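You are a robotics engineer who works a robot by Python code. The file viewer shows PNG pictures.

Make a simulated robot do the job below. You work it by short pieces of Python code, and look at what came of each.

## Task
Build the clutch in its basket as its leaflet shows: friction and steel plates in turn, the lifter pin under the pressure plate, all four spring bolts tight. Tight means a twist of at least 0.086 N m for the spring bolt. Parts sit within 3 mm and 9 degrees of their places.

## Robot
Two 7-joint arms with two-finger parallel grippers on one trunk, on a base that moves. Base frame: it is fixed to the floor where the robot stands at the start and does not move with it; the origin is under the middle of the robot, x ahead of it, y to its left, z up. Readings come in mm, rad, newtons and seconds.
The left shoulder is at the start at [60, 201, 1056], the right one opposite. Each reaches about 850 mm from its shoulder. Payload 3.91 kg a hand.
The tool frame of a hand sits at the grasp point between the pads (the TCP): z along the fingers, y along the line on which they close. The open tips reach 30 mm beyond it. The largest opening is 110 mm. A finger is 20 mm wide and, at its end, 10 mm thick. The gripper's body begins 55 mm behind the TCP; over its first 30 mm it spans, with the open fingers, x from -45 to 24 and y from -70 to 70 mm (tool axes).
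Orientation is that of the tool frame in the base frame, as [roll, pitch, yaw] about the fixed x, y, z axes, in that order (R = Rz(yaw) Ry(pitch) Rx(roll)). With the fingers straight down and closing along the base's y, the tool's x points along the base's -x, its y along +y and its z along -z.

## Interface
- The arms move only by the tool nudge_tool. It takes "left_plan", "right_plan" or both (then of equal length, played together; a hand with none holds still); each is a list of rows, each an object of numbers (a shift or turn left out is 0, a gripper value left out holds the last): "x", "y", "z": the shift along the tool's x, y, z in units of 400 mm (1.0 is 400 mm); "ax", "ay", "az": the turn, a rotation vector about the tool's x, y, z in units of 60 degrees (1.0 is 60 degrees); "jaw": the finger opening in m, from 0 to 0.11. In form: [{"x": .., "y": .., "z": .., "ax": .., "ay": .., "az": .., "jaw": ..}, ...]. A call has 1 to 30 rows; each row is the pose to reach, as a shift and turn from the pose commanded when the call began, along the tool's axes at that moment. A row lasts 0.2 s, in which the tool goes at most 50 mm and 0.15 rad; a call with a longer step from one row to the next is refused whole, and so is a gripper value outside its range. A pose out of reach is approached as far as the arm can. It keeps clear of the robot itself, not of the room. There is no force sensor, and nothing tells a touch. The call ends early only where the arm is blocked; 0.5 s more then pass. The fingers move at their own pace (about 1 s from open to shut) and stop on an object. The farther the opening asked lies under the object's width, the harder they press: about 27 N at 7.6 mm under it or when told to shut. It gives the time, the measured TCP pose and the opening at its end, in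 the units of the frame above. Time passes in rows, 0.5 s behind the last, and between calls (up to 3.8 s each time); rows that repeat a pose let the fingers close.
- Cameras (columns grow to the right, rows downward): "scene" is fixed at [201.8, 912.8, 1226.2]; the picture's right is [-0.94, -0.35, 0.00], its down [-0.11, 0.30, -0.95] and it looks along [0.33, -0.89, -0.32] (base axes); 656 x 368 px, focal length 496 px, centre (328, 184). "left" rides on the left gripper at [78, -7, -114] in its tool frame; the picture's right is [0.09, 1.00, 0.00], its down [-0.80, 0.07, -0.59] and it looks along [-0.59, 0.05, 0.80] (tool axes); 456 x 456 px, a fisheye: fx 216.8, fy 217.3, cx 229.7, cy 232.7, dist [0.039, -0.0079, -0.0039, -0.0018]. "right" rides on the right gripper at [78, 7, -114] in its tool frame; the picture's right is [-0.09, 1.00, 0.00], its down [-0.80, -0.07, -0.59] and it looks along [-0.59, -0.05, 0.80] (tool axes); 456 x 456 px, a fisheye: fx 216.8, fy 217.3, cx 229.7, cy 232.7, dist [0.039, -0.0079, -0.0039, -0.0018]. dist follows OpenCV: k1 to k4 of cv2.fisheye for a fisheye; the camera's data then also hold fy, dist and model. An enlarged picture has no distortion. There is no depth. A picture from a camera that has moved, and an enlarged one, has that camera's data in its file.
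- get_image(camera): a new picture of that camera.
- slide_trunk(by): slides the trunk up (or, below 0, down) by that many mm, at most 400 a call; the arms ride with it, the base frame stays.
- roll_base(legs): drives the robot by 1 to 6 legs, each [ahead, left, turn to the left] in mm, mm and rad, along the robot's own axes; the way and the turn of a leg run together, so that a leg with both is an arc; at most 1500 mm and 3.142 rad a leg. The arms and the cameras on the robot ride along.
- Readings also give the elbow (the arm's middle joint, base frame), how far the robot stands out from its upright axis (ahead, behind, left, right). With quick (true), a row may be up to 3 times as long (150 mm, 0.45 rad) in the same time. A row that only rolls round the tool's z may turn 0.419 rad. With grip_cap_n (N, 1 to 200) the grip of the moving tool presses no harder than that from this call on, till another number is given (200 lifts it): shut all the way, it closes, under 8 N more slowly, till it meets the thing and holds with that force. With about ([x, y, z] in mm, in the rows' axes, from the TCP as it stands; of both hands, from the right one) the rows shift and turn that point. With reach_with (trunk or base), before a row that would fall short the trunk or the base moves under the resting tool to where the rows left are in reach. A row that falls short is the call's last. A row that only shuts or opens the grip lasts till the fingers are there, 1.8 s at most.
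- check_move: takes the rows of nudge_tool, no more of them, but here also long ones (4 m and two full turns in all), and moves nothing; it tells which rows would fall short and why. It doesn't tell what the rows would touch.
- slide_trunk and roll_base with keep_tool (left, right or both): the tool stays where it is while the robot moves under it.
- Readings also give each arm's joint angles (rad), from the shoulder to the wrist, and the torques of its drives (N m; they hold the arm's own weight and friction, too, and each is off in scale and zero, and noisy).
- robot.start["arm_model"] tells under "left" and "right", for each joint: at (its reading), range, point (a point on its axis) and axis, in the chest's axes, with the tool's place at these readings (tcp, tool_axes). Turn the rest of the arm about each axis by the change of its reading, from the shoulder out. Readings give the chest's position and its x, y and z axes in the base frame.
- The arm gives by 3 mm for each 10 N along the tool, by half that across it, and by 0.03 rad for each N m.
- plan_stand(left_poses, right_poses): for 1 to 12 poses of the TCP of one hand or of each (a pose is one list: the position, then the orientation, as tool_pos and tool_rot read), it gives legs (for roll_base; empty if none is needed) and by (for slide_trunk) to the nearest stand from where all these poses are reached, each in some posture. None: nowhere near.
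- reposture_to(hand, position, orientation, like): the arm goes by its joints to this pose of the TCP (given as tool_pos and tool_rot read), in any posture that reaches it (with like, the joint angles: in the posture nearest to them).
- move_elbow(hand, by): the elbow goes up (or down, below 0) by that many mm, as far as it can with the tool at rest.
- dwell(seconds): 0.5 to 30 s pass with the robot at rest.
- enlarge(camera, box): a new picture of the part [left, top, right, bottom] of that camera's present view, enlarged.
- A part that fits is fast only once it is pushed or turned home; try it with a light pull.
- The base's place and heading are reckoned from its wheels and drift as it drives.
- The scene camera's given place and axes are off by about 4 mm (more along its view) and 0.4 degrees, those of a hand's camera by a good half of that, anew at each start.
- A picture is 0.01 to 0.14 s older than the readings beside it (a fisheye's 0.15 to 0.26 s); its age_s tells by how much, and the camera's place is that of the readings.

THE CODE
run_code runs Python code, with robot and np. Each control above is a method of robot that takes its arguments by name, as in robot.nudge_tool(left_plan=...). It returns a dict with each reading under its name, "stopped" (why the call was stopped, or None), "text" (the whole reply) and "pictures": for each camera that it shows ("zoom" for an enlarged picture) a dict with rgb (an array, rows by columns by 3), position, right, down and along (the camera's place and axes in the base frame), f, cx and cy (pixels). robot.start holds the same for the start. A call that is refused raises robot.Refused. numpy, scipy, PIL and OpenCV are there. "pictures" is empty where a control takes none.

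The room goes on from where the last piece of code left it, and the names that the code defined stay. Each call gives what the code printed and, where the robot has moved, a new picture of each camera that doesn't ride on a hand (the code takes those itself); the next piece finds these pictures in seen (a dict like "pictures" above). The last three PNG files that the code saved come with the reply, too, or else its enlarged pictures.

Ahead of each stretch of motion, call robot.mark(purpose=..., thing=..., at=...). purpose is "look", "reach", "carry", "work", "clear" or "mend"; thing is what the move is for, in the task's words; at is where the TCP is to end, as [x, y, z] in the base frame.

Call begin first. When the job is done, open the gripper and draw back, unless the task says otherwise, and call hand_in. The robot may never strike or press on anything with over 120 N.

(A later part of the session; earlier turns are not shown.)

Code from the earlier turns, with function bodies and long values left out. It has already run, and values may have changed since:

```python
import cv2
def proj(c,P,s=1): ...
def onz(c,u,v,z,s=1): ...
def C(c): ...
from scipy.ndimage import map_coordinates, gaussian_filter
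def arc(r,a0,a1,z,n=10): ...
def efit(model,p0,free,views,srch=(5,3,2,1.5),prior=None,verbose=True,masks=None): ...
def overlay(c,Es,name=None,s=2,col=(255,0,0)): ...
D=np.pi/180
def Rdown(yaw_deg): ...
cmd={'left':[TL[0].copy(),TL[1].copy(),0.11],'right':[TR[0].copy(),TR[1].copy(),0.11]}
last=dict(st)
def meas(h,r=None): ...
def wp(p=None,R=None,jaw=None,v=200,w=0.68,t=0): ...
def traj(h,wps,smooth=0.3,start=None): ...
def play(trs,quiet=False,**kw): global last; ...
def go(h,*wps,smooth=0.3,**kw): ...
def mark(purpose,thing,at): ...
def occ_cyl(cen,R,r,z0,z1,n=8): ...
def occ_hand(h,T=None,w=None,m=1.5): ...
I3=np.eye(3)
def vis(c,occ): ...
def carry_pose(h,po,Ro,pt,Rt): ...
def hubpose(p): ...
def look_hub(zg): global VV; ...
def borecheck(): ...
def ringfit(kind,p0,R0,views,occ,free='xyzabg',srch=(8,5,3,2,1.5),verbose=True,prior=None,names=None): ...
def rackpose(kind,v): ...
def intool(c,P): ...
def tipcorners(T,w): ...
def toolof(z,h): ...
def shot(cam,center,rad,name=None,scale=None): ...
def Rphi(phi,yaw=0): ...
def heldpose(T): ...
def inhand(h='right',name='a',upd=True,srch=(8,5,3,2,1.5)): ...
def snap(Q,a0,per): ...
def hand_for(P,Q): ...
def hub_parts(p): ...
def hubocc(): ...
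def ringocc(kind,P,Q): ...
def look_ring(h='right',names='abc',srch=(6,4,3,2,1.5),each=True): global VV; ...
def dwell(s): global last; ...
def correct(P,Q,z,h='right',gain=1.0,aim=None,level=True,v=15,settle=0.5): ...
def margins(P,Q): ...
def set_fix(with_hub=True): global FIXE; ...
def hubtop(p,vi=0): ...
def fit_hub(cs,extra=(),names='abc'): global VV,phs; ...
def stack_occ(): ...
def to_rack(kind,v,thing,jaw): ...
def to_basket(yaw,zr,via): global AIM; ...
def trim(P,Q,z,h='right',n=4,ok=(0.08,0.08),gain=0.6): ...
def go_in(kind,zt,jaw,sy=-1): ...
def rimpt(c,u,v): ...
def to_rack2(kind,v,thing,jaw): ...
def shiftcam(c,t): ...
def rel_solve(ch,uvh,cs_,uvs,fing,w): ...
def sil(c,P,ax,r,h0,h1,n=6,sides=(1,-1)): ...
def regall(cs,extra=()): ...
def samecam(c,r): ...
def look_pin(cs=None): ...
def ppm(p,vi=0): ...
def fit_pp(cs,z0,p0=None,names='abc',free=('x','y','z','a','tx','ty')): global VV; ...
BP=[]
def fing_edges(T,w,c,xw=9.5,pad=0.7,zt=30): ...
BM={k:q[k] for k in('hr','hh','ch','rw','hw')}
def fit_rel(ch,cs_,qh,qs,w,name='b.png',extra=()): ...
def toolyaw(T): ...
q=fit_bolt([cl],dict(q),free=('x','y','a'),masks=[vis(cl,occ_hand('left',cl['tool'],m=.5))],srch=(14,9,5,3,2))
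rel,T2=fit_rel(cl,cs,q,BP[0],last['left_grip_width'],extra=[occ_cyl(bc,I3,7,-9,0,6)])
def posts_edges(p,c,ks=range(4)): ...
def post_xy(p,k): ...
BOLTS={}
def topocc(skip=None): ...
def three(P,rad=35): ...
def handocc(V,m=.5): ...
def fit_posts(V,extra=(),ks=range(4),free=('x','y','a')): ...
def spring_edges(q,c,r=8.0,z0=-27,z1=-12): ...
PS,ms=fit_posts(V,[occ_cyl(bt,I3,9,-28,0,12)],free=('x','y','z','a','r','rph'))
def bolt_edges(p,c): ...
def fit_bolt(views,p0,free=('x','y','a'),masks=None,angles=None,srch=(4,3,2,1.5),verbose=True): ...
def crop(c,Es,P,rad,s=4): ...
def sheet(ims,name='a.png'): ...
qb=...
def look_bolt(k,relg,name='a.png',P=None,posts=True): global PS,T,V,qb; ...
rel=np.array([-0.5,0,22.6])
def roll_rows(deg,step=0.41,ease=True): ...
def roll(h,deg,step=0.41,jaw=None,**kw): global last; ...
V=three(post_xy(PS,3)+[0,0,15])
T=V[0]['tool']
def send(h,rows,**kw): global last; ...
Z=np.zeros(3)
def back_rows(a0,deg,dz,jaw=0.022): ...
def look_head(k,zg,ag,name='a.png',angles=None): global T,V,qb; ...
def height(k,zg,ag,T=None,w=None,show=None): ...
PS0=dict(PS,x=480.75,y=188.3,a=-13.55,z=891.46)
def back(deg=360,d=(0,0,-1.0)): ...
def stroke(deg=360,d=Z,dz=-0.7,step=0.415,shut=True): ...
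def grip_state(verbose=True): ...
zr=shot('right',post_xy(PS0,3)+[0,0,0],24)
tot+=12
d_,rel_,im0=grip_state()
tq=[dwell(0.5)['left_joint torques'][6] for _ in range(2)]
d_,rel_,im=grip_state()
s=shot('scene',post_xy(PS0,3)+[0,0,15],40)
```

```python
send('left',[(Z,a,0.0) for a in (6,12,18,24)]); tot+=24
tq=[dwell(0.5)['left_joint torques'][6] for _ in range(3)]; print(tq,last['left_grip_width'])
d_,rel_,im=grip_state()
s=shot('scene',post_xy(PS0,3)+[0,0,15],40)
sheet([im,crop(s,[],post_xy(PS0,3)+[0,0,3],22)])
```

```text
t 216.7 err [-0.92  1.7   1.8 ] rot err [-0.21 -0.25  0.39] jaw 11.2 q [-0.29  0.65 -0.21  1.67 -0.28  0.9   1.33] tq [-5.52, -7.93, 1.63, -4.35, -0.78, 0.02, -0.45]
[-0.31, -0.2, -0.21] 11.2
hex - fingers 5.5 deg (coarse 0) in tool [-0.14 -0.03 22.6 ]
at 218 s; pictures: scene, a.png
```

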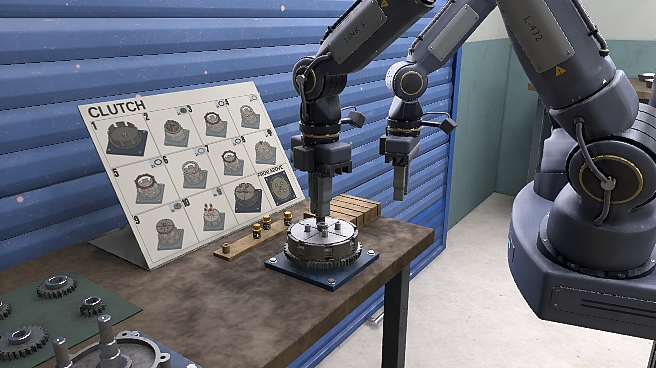

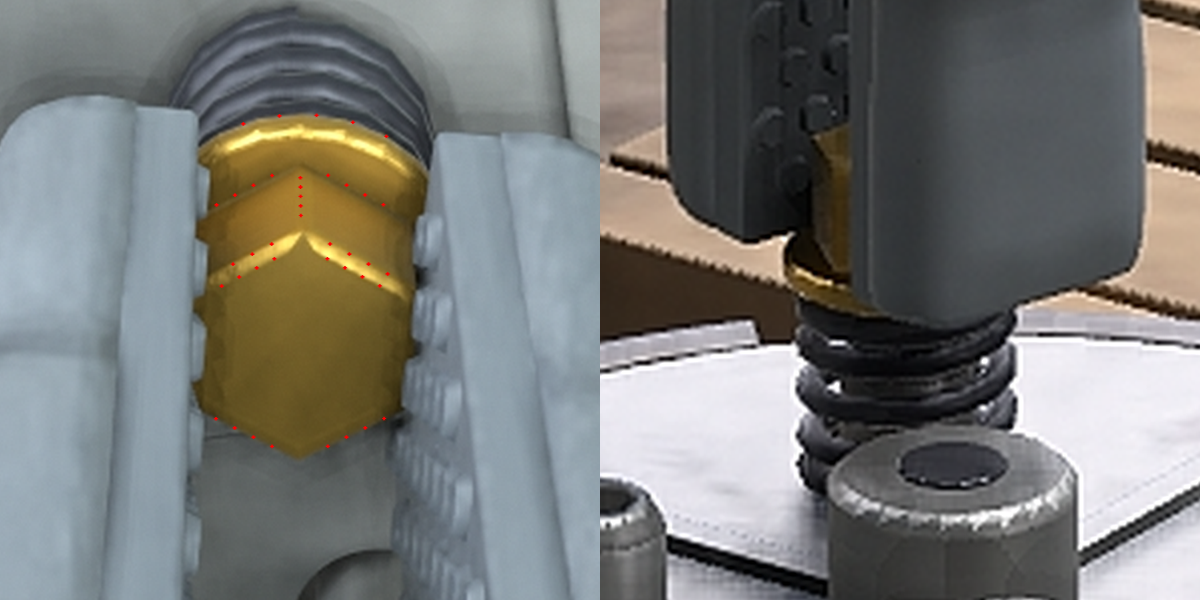

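```python
offb=np.array([2.4,0.85,0.45])
def to_bolt(i,yaw):
    p=cmd['left'][0]; up=p+[0,0,18]
    mark('clear','spring bolt',up)
    play({'left':[(p,cmd['left'][1],0.024)]+traj('left',[wp(up,v=70)],0.2,start=(p,cmd['left'][1],0.024))},quiet=True)
    hb=np.array([BP[i]['x'],BP[i]['y'],853.7+30+6])-offb
    mark('reach','spring bolt',hb+[0,0,-14])
    go('left',wp(up+(hb-up)*[.6,.6,0],Rdown(yaw),v=170),wp(hb+[0,0,14],v=170),wp(hb,v=50),smooth=0.4)
    dwell(0.6)
def look_pick(i):
    global q,rel,T2
    bc=np.array([BP[i]['x'],BP[i]['y'],853.7]); cl=shot('left',bc,35); cs=shot('scene',bc+[0,0,5],40)
    m=[vis(cl,occ_hand('left',cl['tool'],m=.5))]
    g=cl['rgb'].astype(int); gold=(g[...,0]>g[...,2]*2.0)&(g[...,0]>90)
    n,lab,st,ce=cv2.connectedComponentsWithStats(cv2.morphologyEx(gold.astype(np.uint8),cv2.MORPH_CLOSE,np.ones((5,5))))
    j=min([j for j in range(1,n) if st[j,4]>2000],key=lambda j:np.linalg.norm(ce[j]-proj(cl,bc-[0,0,5])[0]))
    P=onz(cl,*(ce[j]+.5),853.7-5.5,1)
    q=fit_bolt([cl],dict(BP[i],x=P[0],y=P[1]),free=('x','y','a'),masks=m,srch=(5,3,2),angles=[BP[i]['a']+a for a in(-3,1,5)])
    rel,T2=fit_rel(cl,cs,q,BP[i],last['left_grip_width'],name='b.png')
    overlay(cl,[bolt_edges(q,cl)],'a.png'); dy=(q['a']-toolyaw(cl['tool'])+30)%60-30; print('hex - fingers',dy); return rel,dy
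to_bolt(1,83)
rel,dy=look_pick(1)
z5,im=height(3,906.8,65-0.5); im.save('c.png')
```

```text
left t 221.9 pos [626.6 154.6 889. ] err [-0.22  2.56 -0.25] rot err deg [-0.05 -0.37 -0.29] jaw 24.2 q [-0.23  1.06 -0.27  1.03 -0.13  1.1   1.59]
{'x': 627.37, 'y': 152.8, 'a': 22.31} score 0.4
score 0.44 {'s': 0.05, 'h': -1.15} bolt top in tool [ 1.42 -0.65 35.14] true-cmd [ 1.73  2.35 -0.43]
hex - fingers -0.14765036197796633
head top 906.84 side 0.48 score 0.61 n 64
at 223 s; pictures: scene, b.png, a.png, c.png
```

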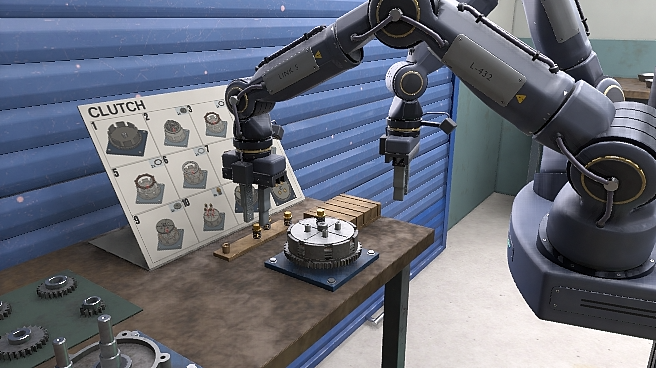

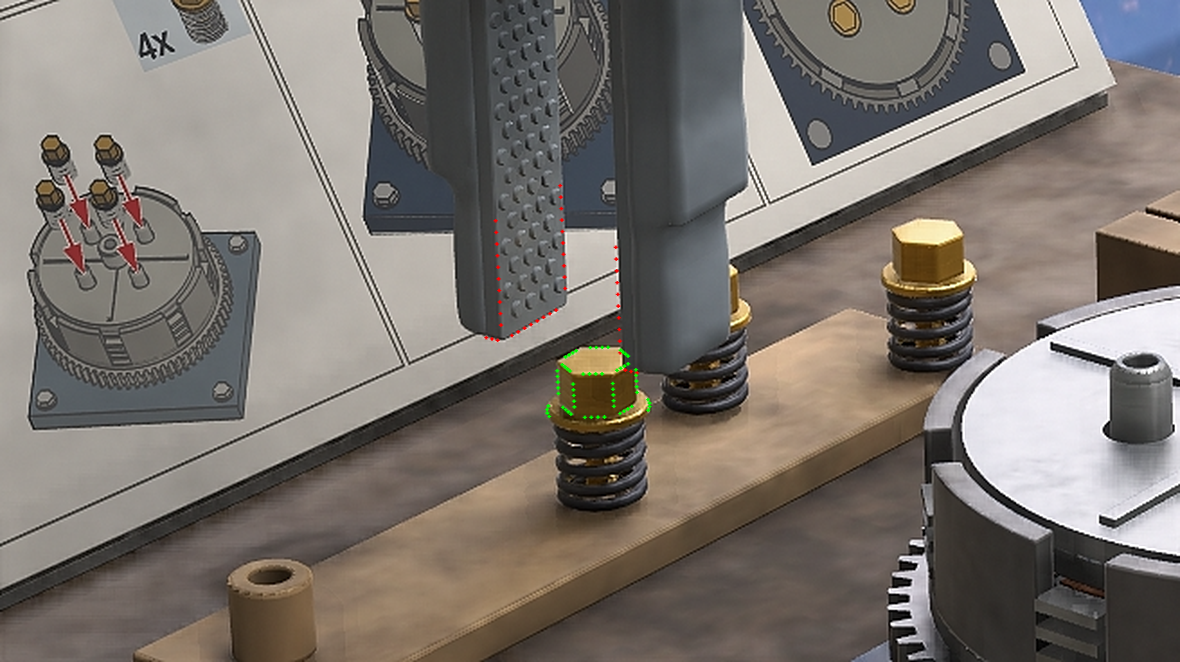

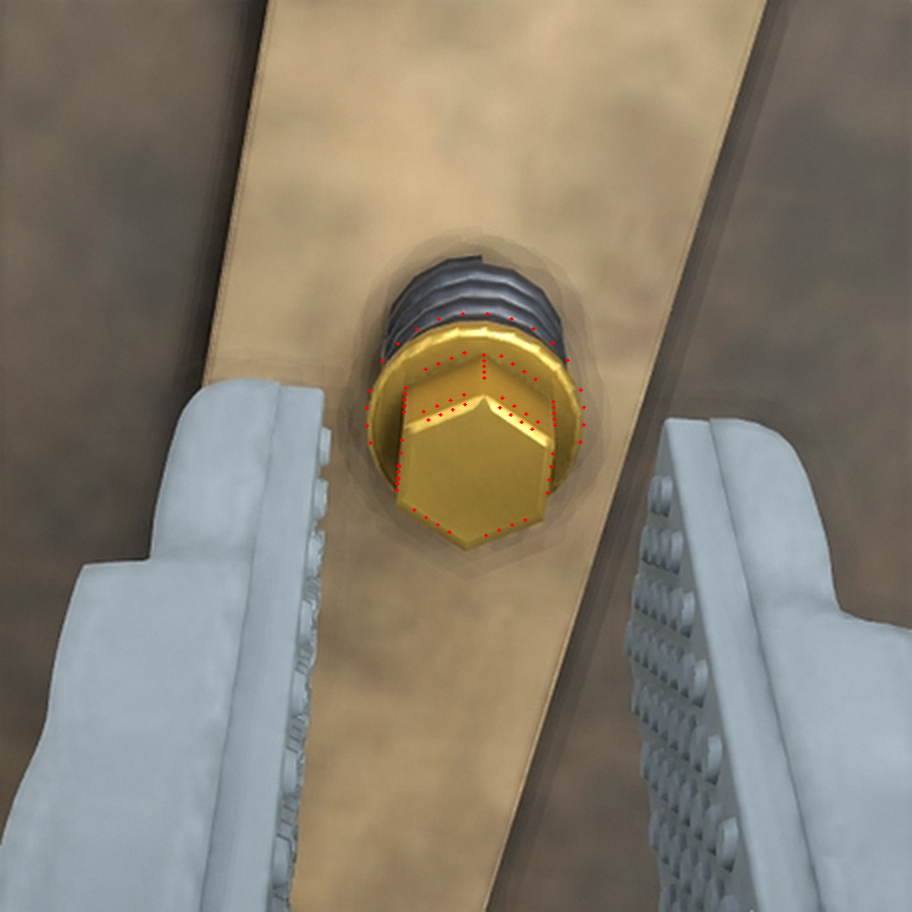

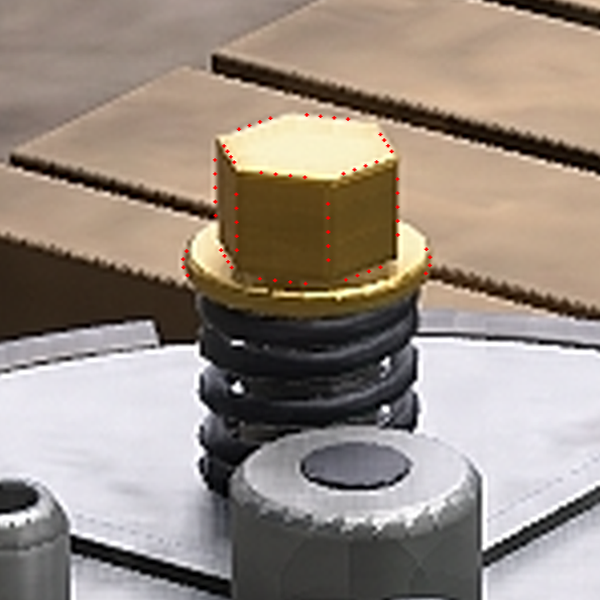

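```python
def coarse_bolt(c,q0,m,R,xs,ys,angs):
    g=gaussian_filter(c['rgb'].astype(float),(0.9,0.9,0)); gy,gx=np.gradient(g,axis=(0,1)); best=(-1,); H,Wd=g.shape[:2]
    for a in angs:
        E=bolt_edges(dict(q0,a=q0['a']+a),c); E=E[m(0,E[:,0])]
        p0=proj(c,E[:,0]); t=proj(c,E[:,1])-p0; t/=np.linalg.norm(t,axis=1)[:,None]
        jx=proj(c,E[:,0]+R[:,0])-p0; jy=proj(c,E[:,0]+R[:,1])-p0
        for dx in xs:
            for dy in ys:
                p=p0+dx*jx+dy*jy; i=np.clip(p[:,1].astype(int),0,H-1); j=np.clip(p[:,0].astype(int),0,Wd-1)
                v=np.minimum(np.linalg.norm(-gx[i,j]*t[:,1:]+gy[i,j]*t[:,:1],axis=1),10).mean()
                if v>best[0]: best=(v,a,R[:,0]*dx+R[:,1]*dy)
    return dict(q0,a=q0['a']+best[1],x=q0['x']+best[2][0],y=q0['y']+best[2][1])
def look_pick(i):
    global q,rel,T2
    bc=np.array([BP[i]['x'],BP[i]['y'],853.7]); cl=shot('left',bc,35); cs=shot('scene',bc+[0,0,5],40)
    m=vis(cl,occ_hand('left',cl['tool'],m=.5))
    q=coarse_bolt(cl,BP[i],m,cl['tool'][1],np.arange(-5,5,.15),np.arange(-5,5,.15),(-6,-3,0,3,6))
    q=fit_bolt([cl],q,free=('x','y','a'),masks=[m],srch=(2,1.5))
    rel,T2=fit_rel(cl,cs,q,BP[i],last['left_grip_width'],name='b.png')
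    overlay(cl,[bolt_edges(q,cl)],'a.png'); dy=(q['a']-toolyaw(cl['tool'])+30)%60-30; print('hex - fingers',dy); return rel,dy
rel,dy=look_pick(1)
BOLTS[3]=post_xy(PS0,3)*[1,1,0]+[0,0,906.8]
def free_posts(ks):
    global PS,PS0
    P=np.array([PS['x'],PS['y'],890.]); wr=shot('right',P-[0,0,15],85); zr=shot('right',P,42); s=shot('scene',P,40)
    rr,=regall([wr],topocc()); Vs=[samecam(zr,rr),s]
    oc=topocc()+occ_hand('right',Vs[0]['tool']); ms=[vis(c,oc) for c in Vs]
    PS=efit(lambda p,vi:posts_edges(p,Vs[vi],ks),PS,['x','y','a'],Vs,srch=(5,3,2,1.5),masks=ms); PS0=dict(PS)
    sheet([crop(c,[posts_edges(PS,c,ks)[m(0,posts_edges(PS,c,ks)[:,0])]],P,40) for c,m in zip(Vs,ms)],'c.png')
free_posts([0,1,2]); print([post_xy(PS,k) for k in range(4)])
```

```text
{'x': 627.44, 'y': 153.49, 'a': 22.35} score 0.67
score 0.69 {'s': -0.03, 'h': -1.3} bolt top in tool [ 0.79 -0.63 35.01] true-cmd [ 1.62  1.8  -0.53]
hex - fingers -0.11035171610110694
{'x': 480.75, 'y': 188.75, 'a': -15.22} n 151 med 0.46
[array([503.37, 201.7 , 891.46]), array([467.81, 211.37, 891.46]), array([458.13, 175.81, 891.46]), array([493.69, 166.13, 891.46])]
at 223 s; pictures: b.png, a.png, c.png
```

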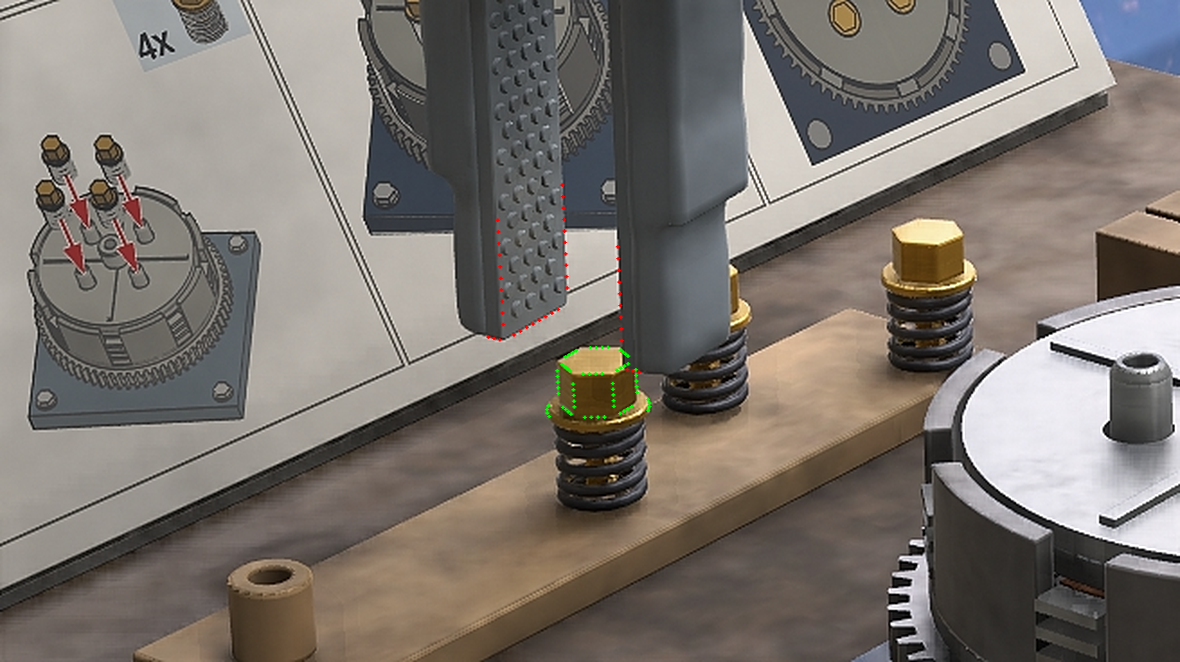

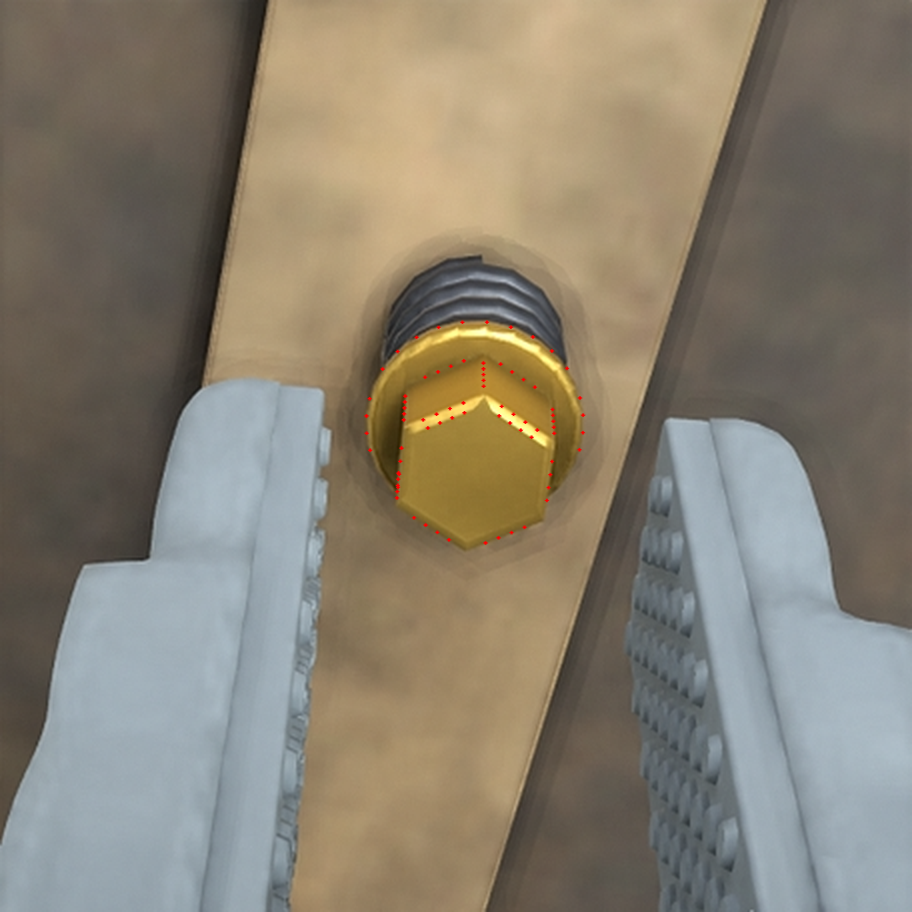

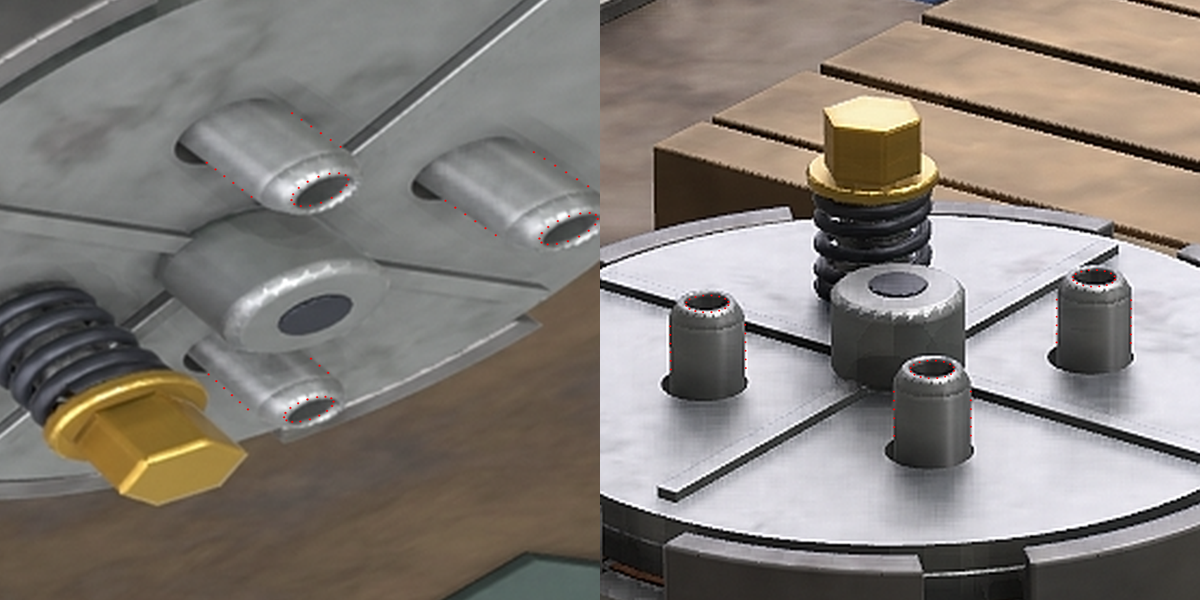

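```python
def pick_and_carry(rel,dy,k,offp,yaw=125):
    y0=toolyaw((0,cmd['left'][1]))
    p=cmd['left'][0]+cmd['left'][1]@np.array([0.8*(rel[0]-0.2),0.8*rel[1],rel[2]-22.4]); R=Rdown(y0+dy)
    mark('reach','spring bolt',p)
    tr=traj('left',[wp(p,R,0.020,v=40)],0.3); tr+=[tr[-1],(p,R,0.0)]
    play({'left':tr})
    assert 10<last['left_grip_width']<11.6
    tp=post_xy(PS,k)+[0,0,53]-offp
    mark('carry','spring bolt',tp+[0,0,-12])
    go('left',wp(p+[0,0,20],v=60),wp(p+(tp-p)*[.35,.35,0]+[0,0,84],Rdown(y0+(yaw-y0)*.45),v=160),wp(tp+[0,0,13],Rdown(yaw),v=150),wp(tp,v=40),smooth=0.4)
    dwell(0.6)
def local(c,ks,occ):
    m=vis(c,occ); E0=posts_edges(PS,c,ks)
    if m(0,E0[:,0]).sum()<14: return c
    p=efit(lambda p,vi:E0+p['u']*c['right']+p['v']*c['down'],dict(u=0,v=0),['u','v'],[c],srch=(4,3,2,1.5),masks=[m],prior=dict(u=1,v=1),verbose=False)
    d=p['u']*c['right']+p['v']*c['down']; o=dict(c); o['position']=c['position']-d; o['tool']=(c['tool'][0]-d,c['tool'][1]); print(c['cam'],'local shift',np.round([p['u'],p['v']],2),'n',m(0,E0[:,0]).sum()); return o
def look_bolt(k,ks,relg=np.array([-0.2,0,22.6]),name='a.png'):
    global V,qb,T
    P=post_xy(PS,k); V=three(P+[0,0,15]); T=V[0]['tool']; bt=T[0]+T[1]@relg
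    fo=handocc(V,m=-.2)+topocc(k); oc=handocc(V)+topocc(k)+[occ_cyl(bt,I3,8.6,-27.5,0,14)]
    V=[local(V[0],ks,oc),local(V[1],ks,oc),V[2]]; T=V[0]['tool']; bt=T[0]+T[1]@relg
    q0=coarse_bolt(V[0],dict(BM,x=bt[0],y=bt[1],z=bt[2],a=toolyaw(T)),vis(V[0],fo),T[1],np.arange(-2,2,.15),(-.2,0,.2),(0,))
    qb=fit_bolt([V[0],V[2]],q0,free=('x','y','z','a'),masks=[vis(V[0],fo),vis(V[2],fo)],srch=(3,2))
    bt=np.array([qb['x'],qb['y'],qb['z']]); print('true-cmd',T[0]-cmd['left'][0],'in tool',intool(V[0],bt),'bolt - post',bt-P,'tool z axis',T[1][:,2]*100,'yaw',toolyaw(T))
    mo=[vis(c,fo) for c in V[1:]]
    sp=efit(lambda p,vi:spring_edges(p,V[1+vi],p['r'],-25.5,-12.5),dict(x=bt[0],y=bt[1],z=bt[2],r=7.8),['x','y','r'],V[1:],srch=(3,2,2),masks=mo,prior=dict(x=2,y=2,r=.2),verbose=False)
    print('spring - post',np.array([sp['x'],sp['y']])-P[:2],'r %.2f'%sp['r'])
    ims=[]
    for c in V:
        E=posts_edges(PS,c); Eb=bolt_edges(qb,c); m=vis(c,fo+[occ_cyl(bt,I3,8,-27,0,12)])
        ims.append(crop(c,[E[m(0,E[:,0])],Eb[vis(c,fo)(0,Eb[:,0])],spring_edges(dict(x=P[0],y=P[1],z=bt[2]),c)],bt-[0,0,20],26,s=2))
    sheet(ims,name); return bt-P,np.array([sp['x'],sp['y']])-P[:2]
pick_and_carry(rel,dy,1,np.array([1.2,2.2,0.2]))
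e1,e2=look_bolt(1,[0,1,2])
```

```text
left t 224.2 pos [625.8 153.4 877.4] err [-1.47  1.89  0.76] rot err deg [ 0.03 -0.21 -0.18] jaw 16.3 q [-0.21  1.07 -0.24  1.03 -0.16  1.08  1.61]
Traceback (most recent call last):
  File "code118", line 33, in <module>
    pick_and_carry(rel,dy,1,np.array([1.2,2.2,0.2]))
    ~~~~~~~~~~~~~~^^^^^^^^^^^^^^^^^^^^^^^^^^^^^^^^^^
  File "code118", line 7, in pick_and_carry
    assert 10<last['left_grip_width']<11.6
           ^^^^^^^^^^^^^^^^^^^^^^^^^^^^^^^
AssertionError
at 224 s; pictures: scene
```

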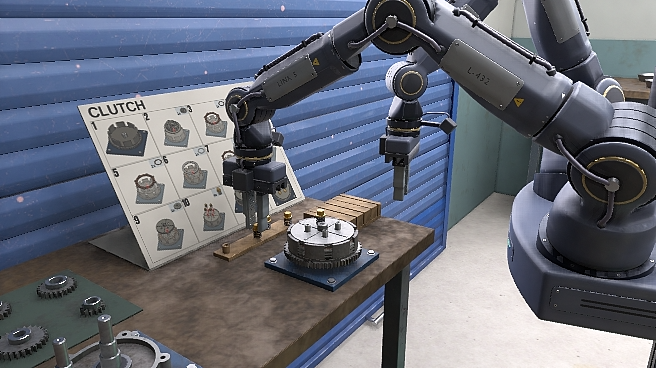

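```python
bc=np.array([BP[1]['x'],BP[1]['y'],853.7]); cl=shot('left',bc,30); cs=shot('scene',bc+[0,0,5],40)
sheet([crop(cl,[],bc-[0,0,5],24),crop(cs,[],bc-[0,0,8],24)])
print(last['text'][:900])
```

```text
time_s: 224.2
left_tool_pos: [625.8, 153.4, 877.4]
left_tool_rot: [-3.138, 0.001, -1.698]
left_grip_width: 16.3
left_joint angles: [-0.209, 1.073, -0.239, 1.03, -0.157, 1.079, 1.609]
left_joint torques: [-9.51, -12.64, 1.5, -4.77, -0.04, 0.07, -0.14]
left_elbow: [353.4, 198.8, 1228.3]
right_tool_pos: [393.7, -33.4, 906.8]
right_tool_rot: [3.14, 0.002, -3.142]
right_grip_width: 29.4
right_joint angles: [-0.846, 0.74, -0.468, 1.911, -0.003, 0.705, 0.468]
right_joint torques: [-5.38, -10.98, 1.41, -4.76, 0.09, 0.17, -0.16]
right_elbow: [211.8, -126.4, 1348.0]
left joints allow a turn about the tool's z of: [4.887, -1.745]
trunk travel left (down, up): [-500.0, 90.0]
robot x, y, heading: [-2.5, 1.1, -0.004]
stands out: [685.0, 287.0, 287.0, 299.0]
chest position: [2.5, -0.2, 1056.2]
chest axes: [[1.0, 0.0, -0.0024], [0.0, 1.0, -0.0003], [0.0024, 0.0003, 1.0]]
at 224 s; pictures: a.png
```

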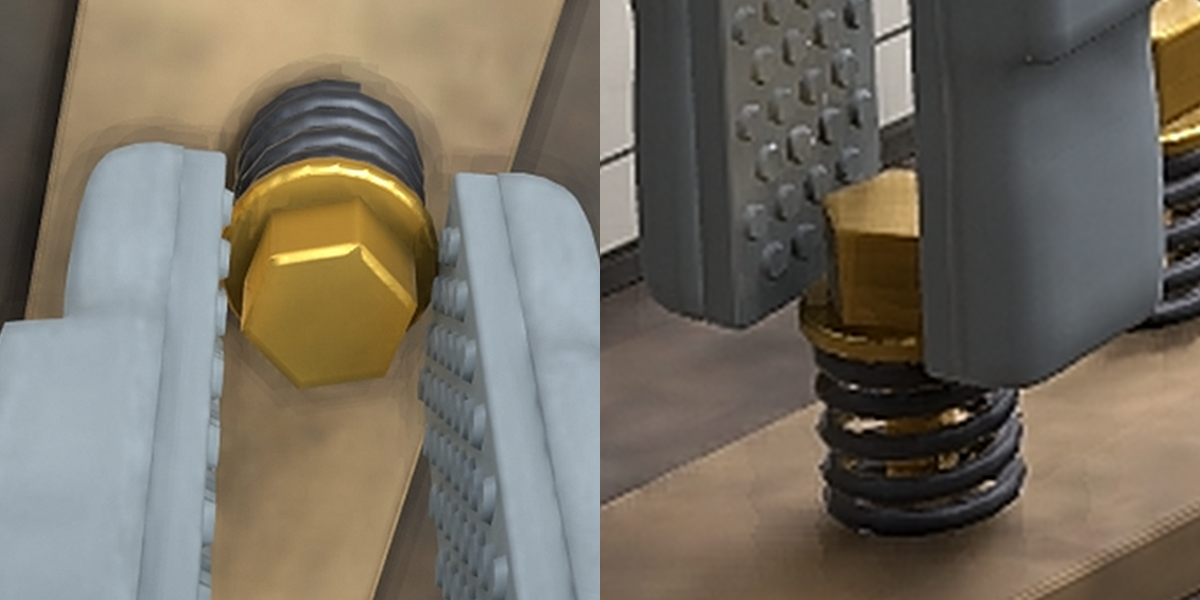

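```python
fo=occ_hand('left',cl['tool'],m=.3); m=vis(cl,fo)
q1=coarse_bolt(cl,dict(BP[1],a=5),m,cl['tool'][1],np.arange(-5,5,.2),np.arange(-4,4,.2),(-9,-6,-3,0,3,6,9))
q1=fit_bolt([cl],dict(q1,tx=0,ty=0),free=('x','y','a','tx','ty'),masks=[m],srch=(3,2,1.5))
print(intool(cl,[q1['x'],q1['y'],q1['z']]),cl['tool'][0])
# tool height from the finger edges in the scene picture
Tg=(cmd['left'][0]+[1.6,1.8,-0.5],cl['tool'][1])
msk=vis(cs,occ_hand('left',Tg,16.3+3.5,m=-1.2)[:2]+[occ_cyl(bc,I3,9,-11,0,8)])
pf=efit(lambda p,vi:fing_edges((Tg[0]+[p['x'],p['y'],p['z']],Tg[1]),16.3,cs),dict(x=0,y=0,z=0),['x','y','z'],[cs],srch=(5,3,2,1.5),masks=[msk],prior=dict(x=.5,y=.5,z=3))
T3=(Tg[0]+[pf['x'],pf['y'],pf['z']],Tg[1]); print(T3[0])
E=bolt_edges(q1,cl)
sheet([crop(cl,[E[m(0,E[:,0])]],bc-[0,0,5],24,s=2),crop(cs,[fing_edges(T3,16.3,cs),bolt_edges(BP[1],cs),spring_edges(BP[1],cs)],bc-[0,0,8],24,s=3)])
```

```text
{'x': 626.97, 'y': 152.07, 'a': 7.93, 'tx': 0.56, 'ty': 0.04} score 0.55
[-0.21  0.01 22.27] [626.86 151.92 875.97]
{'x': -0.28, 'y': -0.04, 'z': -1.1} n 35 med 0.27
[628.58 153.26 875.04]
at 224 s; pictures: a.png
```

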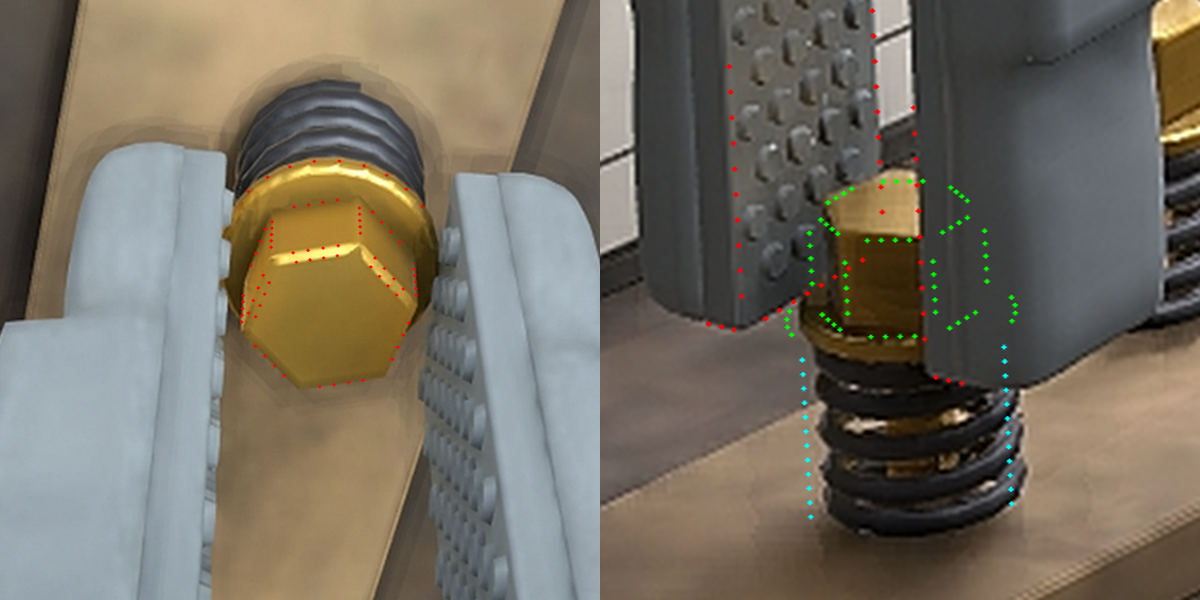

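```python
p=cmd['left'][0]; R=cmd['left'][1]; p2=p+[0,0,1.8]; R2=Rdown(68.3)
mark('mend','spring bolt',p2)
play({'left':[(p,R,0.022)]+traj('left',[wp(p2,R2,w=0.5)],0.2,start=(p,R,0.022))})
dwell(0.5)
cs=shot('scene',bc+[0,0,5],40); Tm=meas('left')
mk=vis(cs,occ_hand('left',(cmd['left'][0]+[1.3,1.8,-0.5],Tm[1]),m=.8))
qs=coarse_bolt(cs,dict(BP[1],a=7.9),mk,I3,np.arange(-3,3,.2),np.arange(-3,3,.3),(0,))
BP[1]=fit_bolt([cs],qs,free=('x','y'),masks=[mk],srch=(2,1.5))
rel,dy=look_pick(1)
```

```text
left t 226.1 pos [625.3 153.  879.1] err [-1.97  1.49  0.66] rot err deg [-0.06 -0.14 -0.2 ] jaw 22.3 q [-0.19  1.07 -0.19  1.03 -0.2   1.09  1.38]
{'x': 628.01, 'y': 152.03} score 0.82
{'x': 625.47, 'y': 152.2, 'a': 8.18} score 0.6
score 0.72 {'s': -0.03, 'h': -2.13} bolt top in tool [ 1.64 -0.   23.29] true-cmd [ 1.31  2.14 -1.44]
hex - fingers 0.18816337106960646
at 227 s; pictures: scene, b.png, a.png
```

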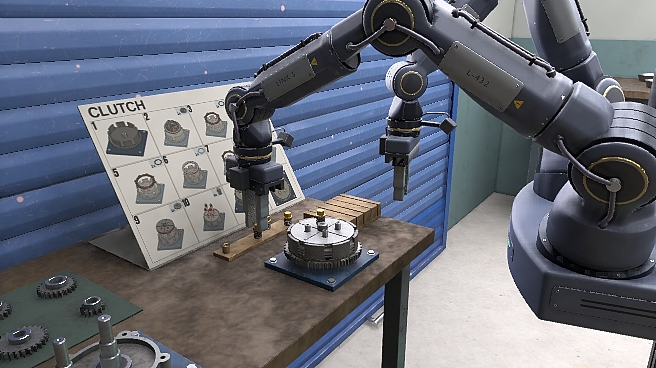

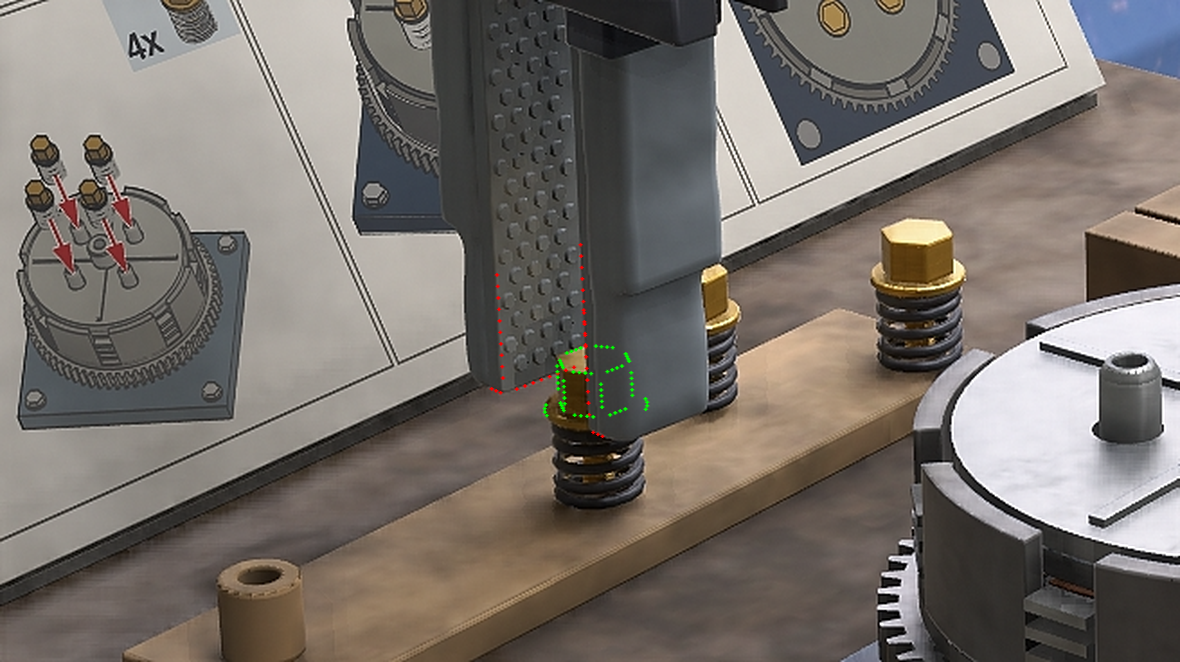

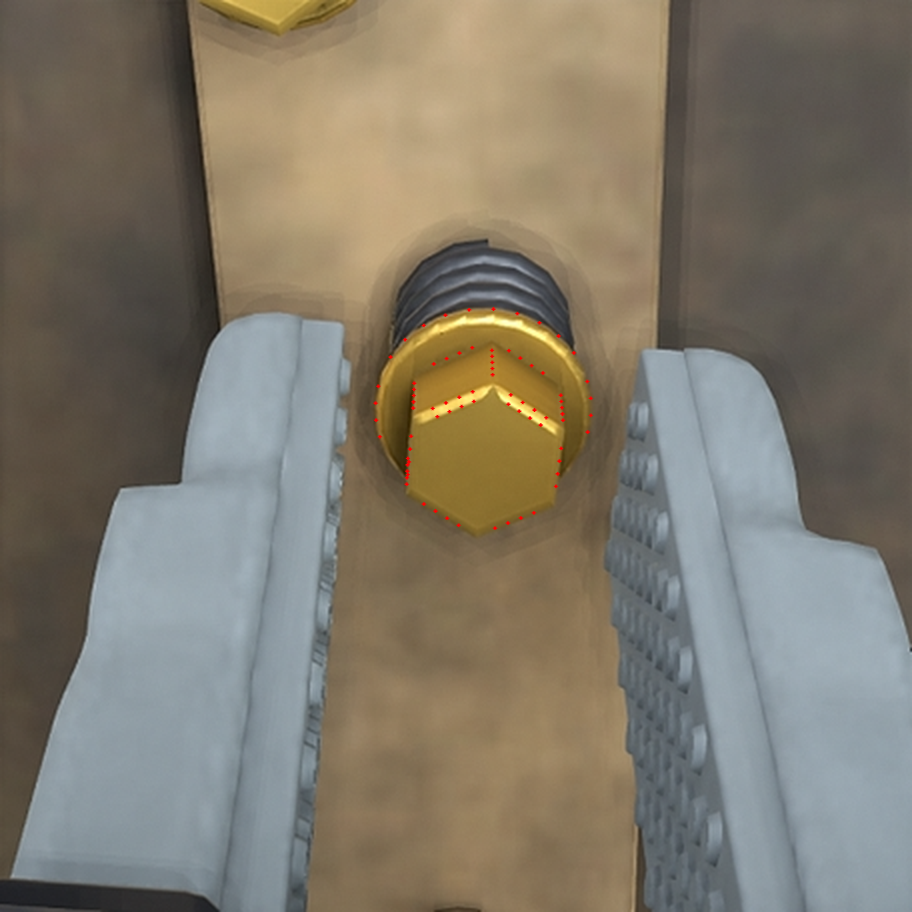

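```python
def carry_bolt(k,offp,yaw=125,hz=53.5):
    assert 10<last['left_grip_width']<11.6, last['left_grip_width']
    p=cmd['left'][0]; y0=toolyaw((0,cmd['left'][1]))
    tp=post_xy(PS,k)+[0,0,hz]-offp
    mark('carry','spring bolt',tp+[0,0,-12])
    go('left',wp(p+[0,0,20],v=60),wp(p+(tp-p)*[.35,.35,0]+[0,0,84],Rdown(y0+(yaw-y0)*.45),v=160),wp(tp+[0,0,13],Rdown(yaw),v=150),wp(tp,v=40),smooth=0.4)
    dwell(0.6)
R=cmd['left'][1]; p=cmd['left'][0]+R@[1.1,0,0]
mark('reach','spring bolt',p)
play({'left':[(p,R,0.018),(p,R,0.018),(p,R,0.0)]})
carry_bolt(1,np.array([1.2,2.2,0.2]),hz=54)
e1,e2=look_bolt(1,[0,1,2],np.array([-0.1,0,23.6]))
```

```text
left t 227.8 pos [626.1 153.4 878.7] err [-0.76  2.92  0.26] rot err deg [-0.29 -0.11 -0.08] jaw 10.9 q [-0.19  1.07 -0.19  1.03 -0.2   1.09  1.38]
left t 231.1 pos [465.4 212.2 945.4] err [-1.21  3.03  0.14] rot err deg [-0.34 -0.21 -0.12] jaw 10.9 q [-0.43  0.56 -0.51  1.76 -0.11  0.87  2.24]
left local shift [-0.35 -0.01] n 56
right local shift [0.44 0.17] n 70
{'x': 467.93, 'y': 211.57, 'z': 921.14, 'a': 124.33} score 0.63
true-cmd [1.14 2.91 0.1 ] in tool [ 0.28  0.   24.23] bolt - post [ 0.12  0.2  29.68] tool z axis [  0.09  -1.15 -99.99] yaw 125.1602282003562
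spring - post [-0.3  -0.46] r 7.91
at 232 s; pictures: scene, a.png
```

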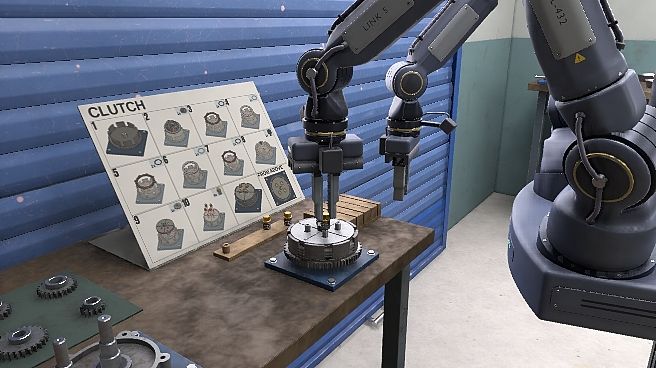

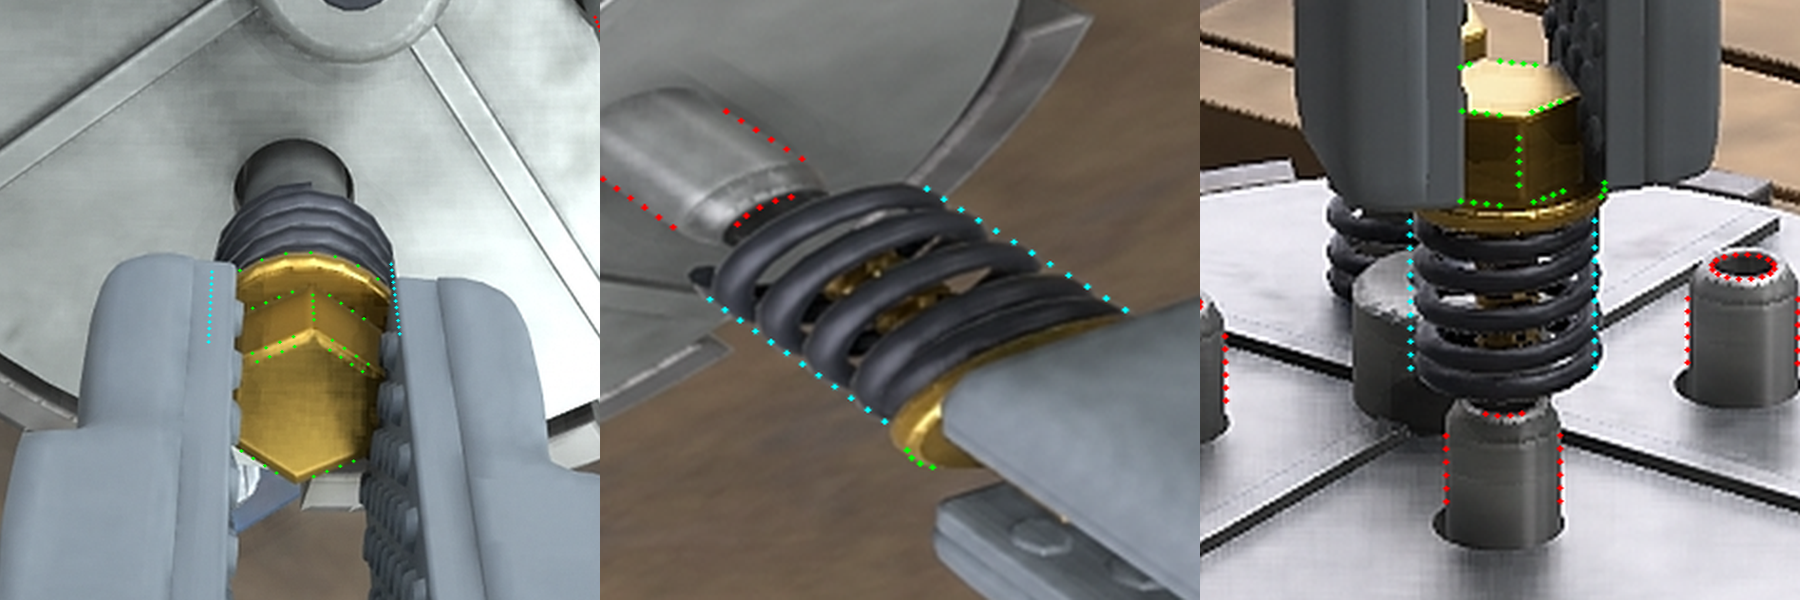

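```python
def insert(k,e,d):
    p=cmd['left'][0]+[d[0],d[1],0]; p1=p+[0,0,-2]; p2=p+[0,0,-(e[2]-19.3)-2.3]
    mark('carry','spring bolt',p2+[0,0,2.3])
    go('left',wp(p1,v=12),wp(p2,v=18))
    dwell(0.5)
    z,im=height(k,911,toolyaw(meas('left'))); return z,im
z,im=insert(1,e1,(0.25,0.1))
print(last['left_joint torques'])
d_,rel_,im2=grip_state(); sheet([im,im2])
```

```text
left t 232.9 pos [465.1 212.  934.9] err [-1.76  2.73  2.32] rot err deg [-0.37 -0.37 -0.12] jaw 10.9 q [-0.42  0.58 -0.5   1.77 -0.1   0.84  2.24]
head top 911.84 side -0.04 score 0.60 n 25
[-5.47, -5.69, 1.41, -3.41, 0.16, -0.32, -0.1]
hex - fingers 3.1 deg (coarse 4) in tool [ 1.12 -0.05 22.6 ]
at 233 s; pictures: scene, a.png
```

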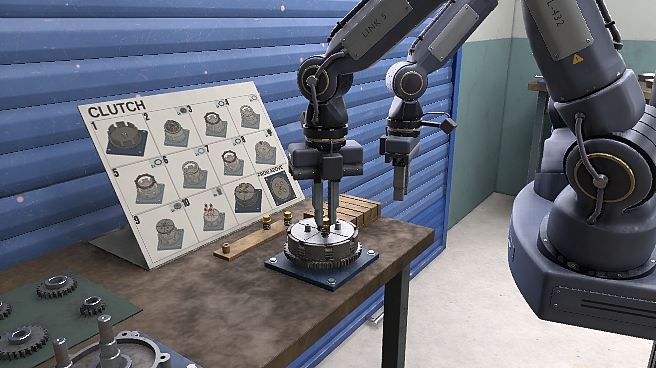

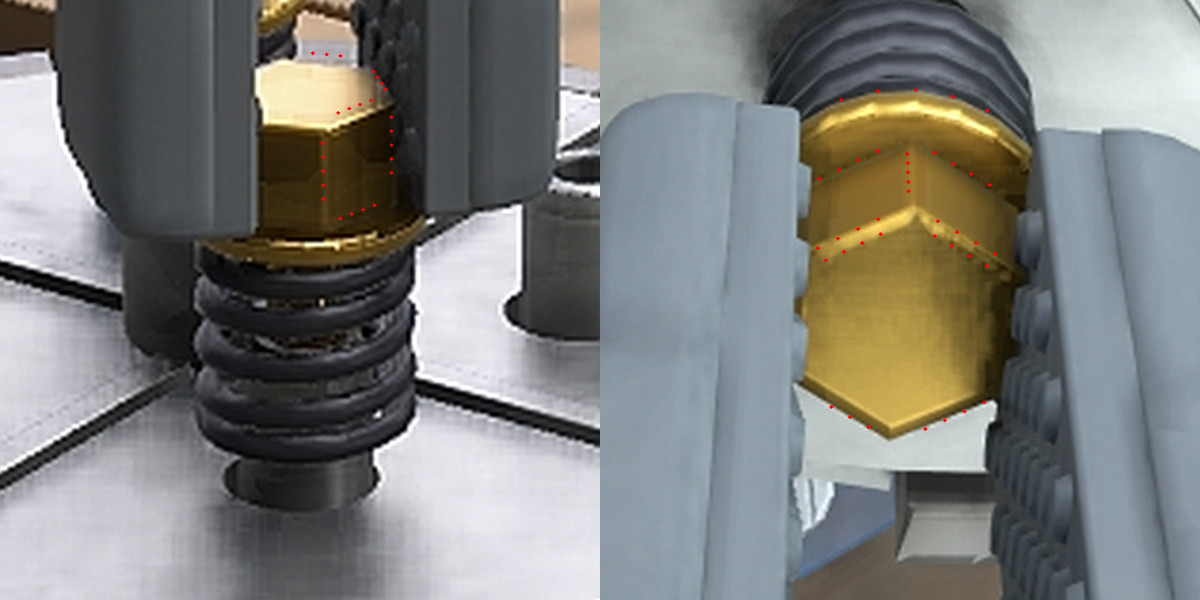

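```python
def height(k,zg,ag,T=None,w=None):
    P=post_xy(PS0,k); s=shot('scene',P+[0,0,15],40); T=T or (cmd['left'][0]+[1,2.5,0.3],cmd['left'][1])
    m=vis(s,occ_hand('left',T,w,m=1.0)+topocc(k))
    sd=np.cross(P-s['position'],[0,0,1]); sd/=np.linalg.norm(sd)
    q0=dict(BM,x=P[0],y=P[1],z=zg,a=ag); vs=(P[0],P[1],zg,ag)
    g=gaussian_filter(s['rgb'].astype(float),(0.7,0.7,0)); gy,gx=np.gradient(g,axis=(0,1))
    az=np.arctan2(*(s['position']-P)[1::-1])
    def EE(l,z): 
        c0=P*[1,1,0]+sd*l+[0,0,z]
        return np.concatenate([bolt_edges(dict(q0,x=c0[0],y=c0[1],z=z,vis=vs),s),arc(8.9,az-1.2,az+1.2,-10.4,14)+c0])
    mm=m(0,EE(0,zg)[:,0]); best=(-1,)
    for z in np.arange(zg-2,zg+2.01,.1):
        for l in np.arange(-.8,.81,.2):
            E=EE(l,z)[mm]; p=proj(s,E[:,0]); t=proj(s,E[:,1])-p; t/=np.linalg.norm(t,axis=1)[:,None]; co=[p[:,1]-.5,p[:,0]-.5]
            v=np.sqrt(sum((-map_coordinates(gx[...,c],co,order=1)*t[:,1]+map_coordinates(gy[...,c],co,order=1)*t[:,0])**2 for c in range(3)))
            v=np.minimum(v,50).mean()
            if v>best[0]: best=(v,l,z)
    v,l,z=best; print('head top %.2f side %.2f strength %.0f n %d'%(z,l,v,mm.sum()))
    return z,crop(s,[EE(l,z)[mm]],P+[0,0,3],22)
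z0,im0=height(1,911,125)
def regrip_look(k,zg):
    dwell(0.5); z,im=height(k,zg,155); d_,rel_,im2=grip_state(); assert abs(d_)<7 and np.hypot(*rel_[:2])<3.2
    return z,d_,rel_,im,im2
mark('work','spring bolt',cmd['left'][0]+[0,0,-1])
send('left',[(Z,a/D,0.0) for a in roll_rows(330,0.415)]); tot=330
back(360,(0,0,0.0))
z,d_,rel_,im,im2=regrip_look(1,910)
sheet([im0,im,im2])
```

```text
head top 910.80 side -0.40 strength 26 n 25
t 237.1 err [-0.96  3.23  2.92] rot err [-0.21 -0.09 -0.38] jaw 10.9 q [ 0.47  0.65  0.72  1.77 -0.87  1.11 -2.93] tq [-5.13, -8.44, 4.71, -2.7, -0.09, -0.35, -0.19]
t 241.1 err [-0.96  1.43 -0.28] rot err [ 0.01 -0.07  0.08] jaw 21.8 q [-0.5   0.61 -0.61  1.77 -0.02  0.84  2.7 ] tq [-6.04, -7.17, 0.9, -4.27, -0.15, 0.1, -0.13]
head top 909.80 side 0.20 strength 27 n 39
hex - fingers 1.1 deg (coarse 0) in tool [ 0.11 -0.38 22.6 ]
at 242 s; pictures: scene, a.png
```

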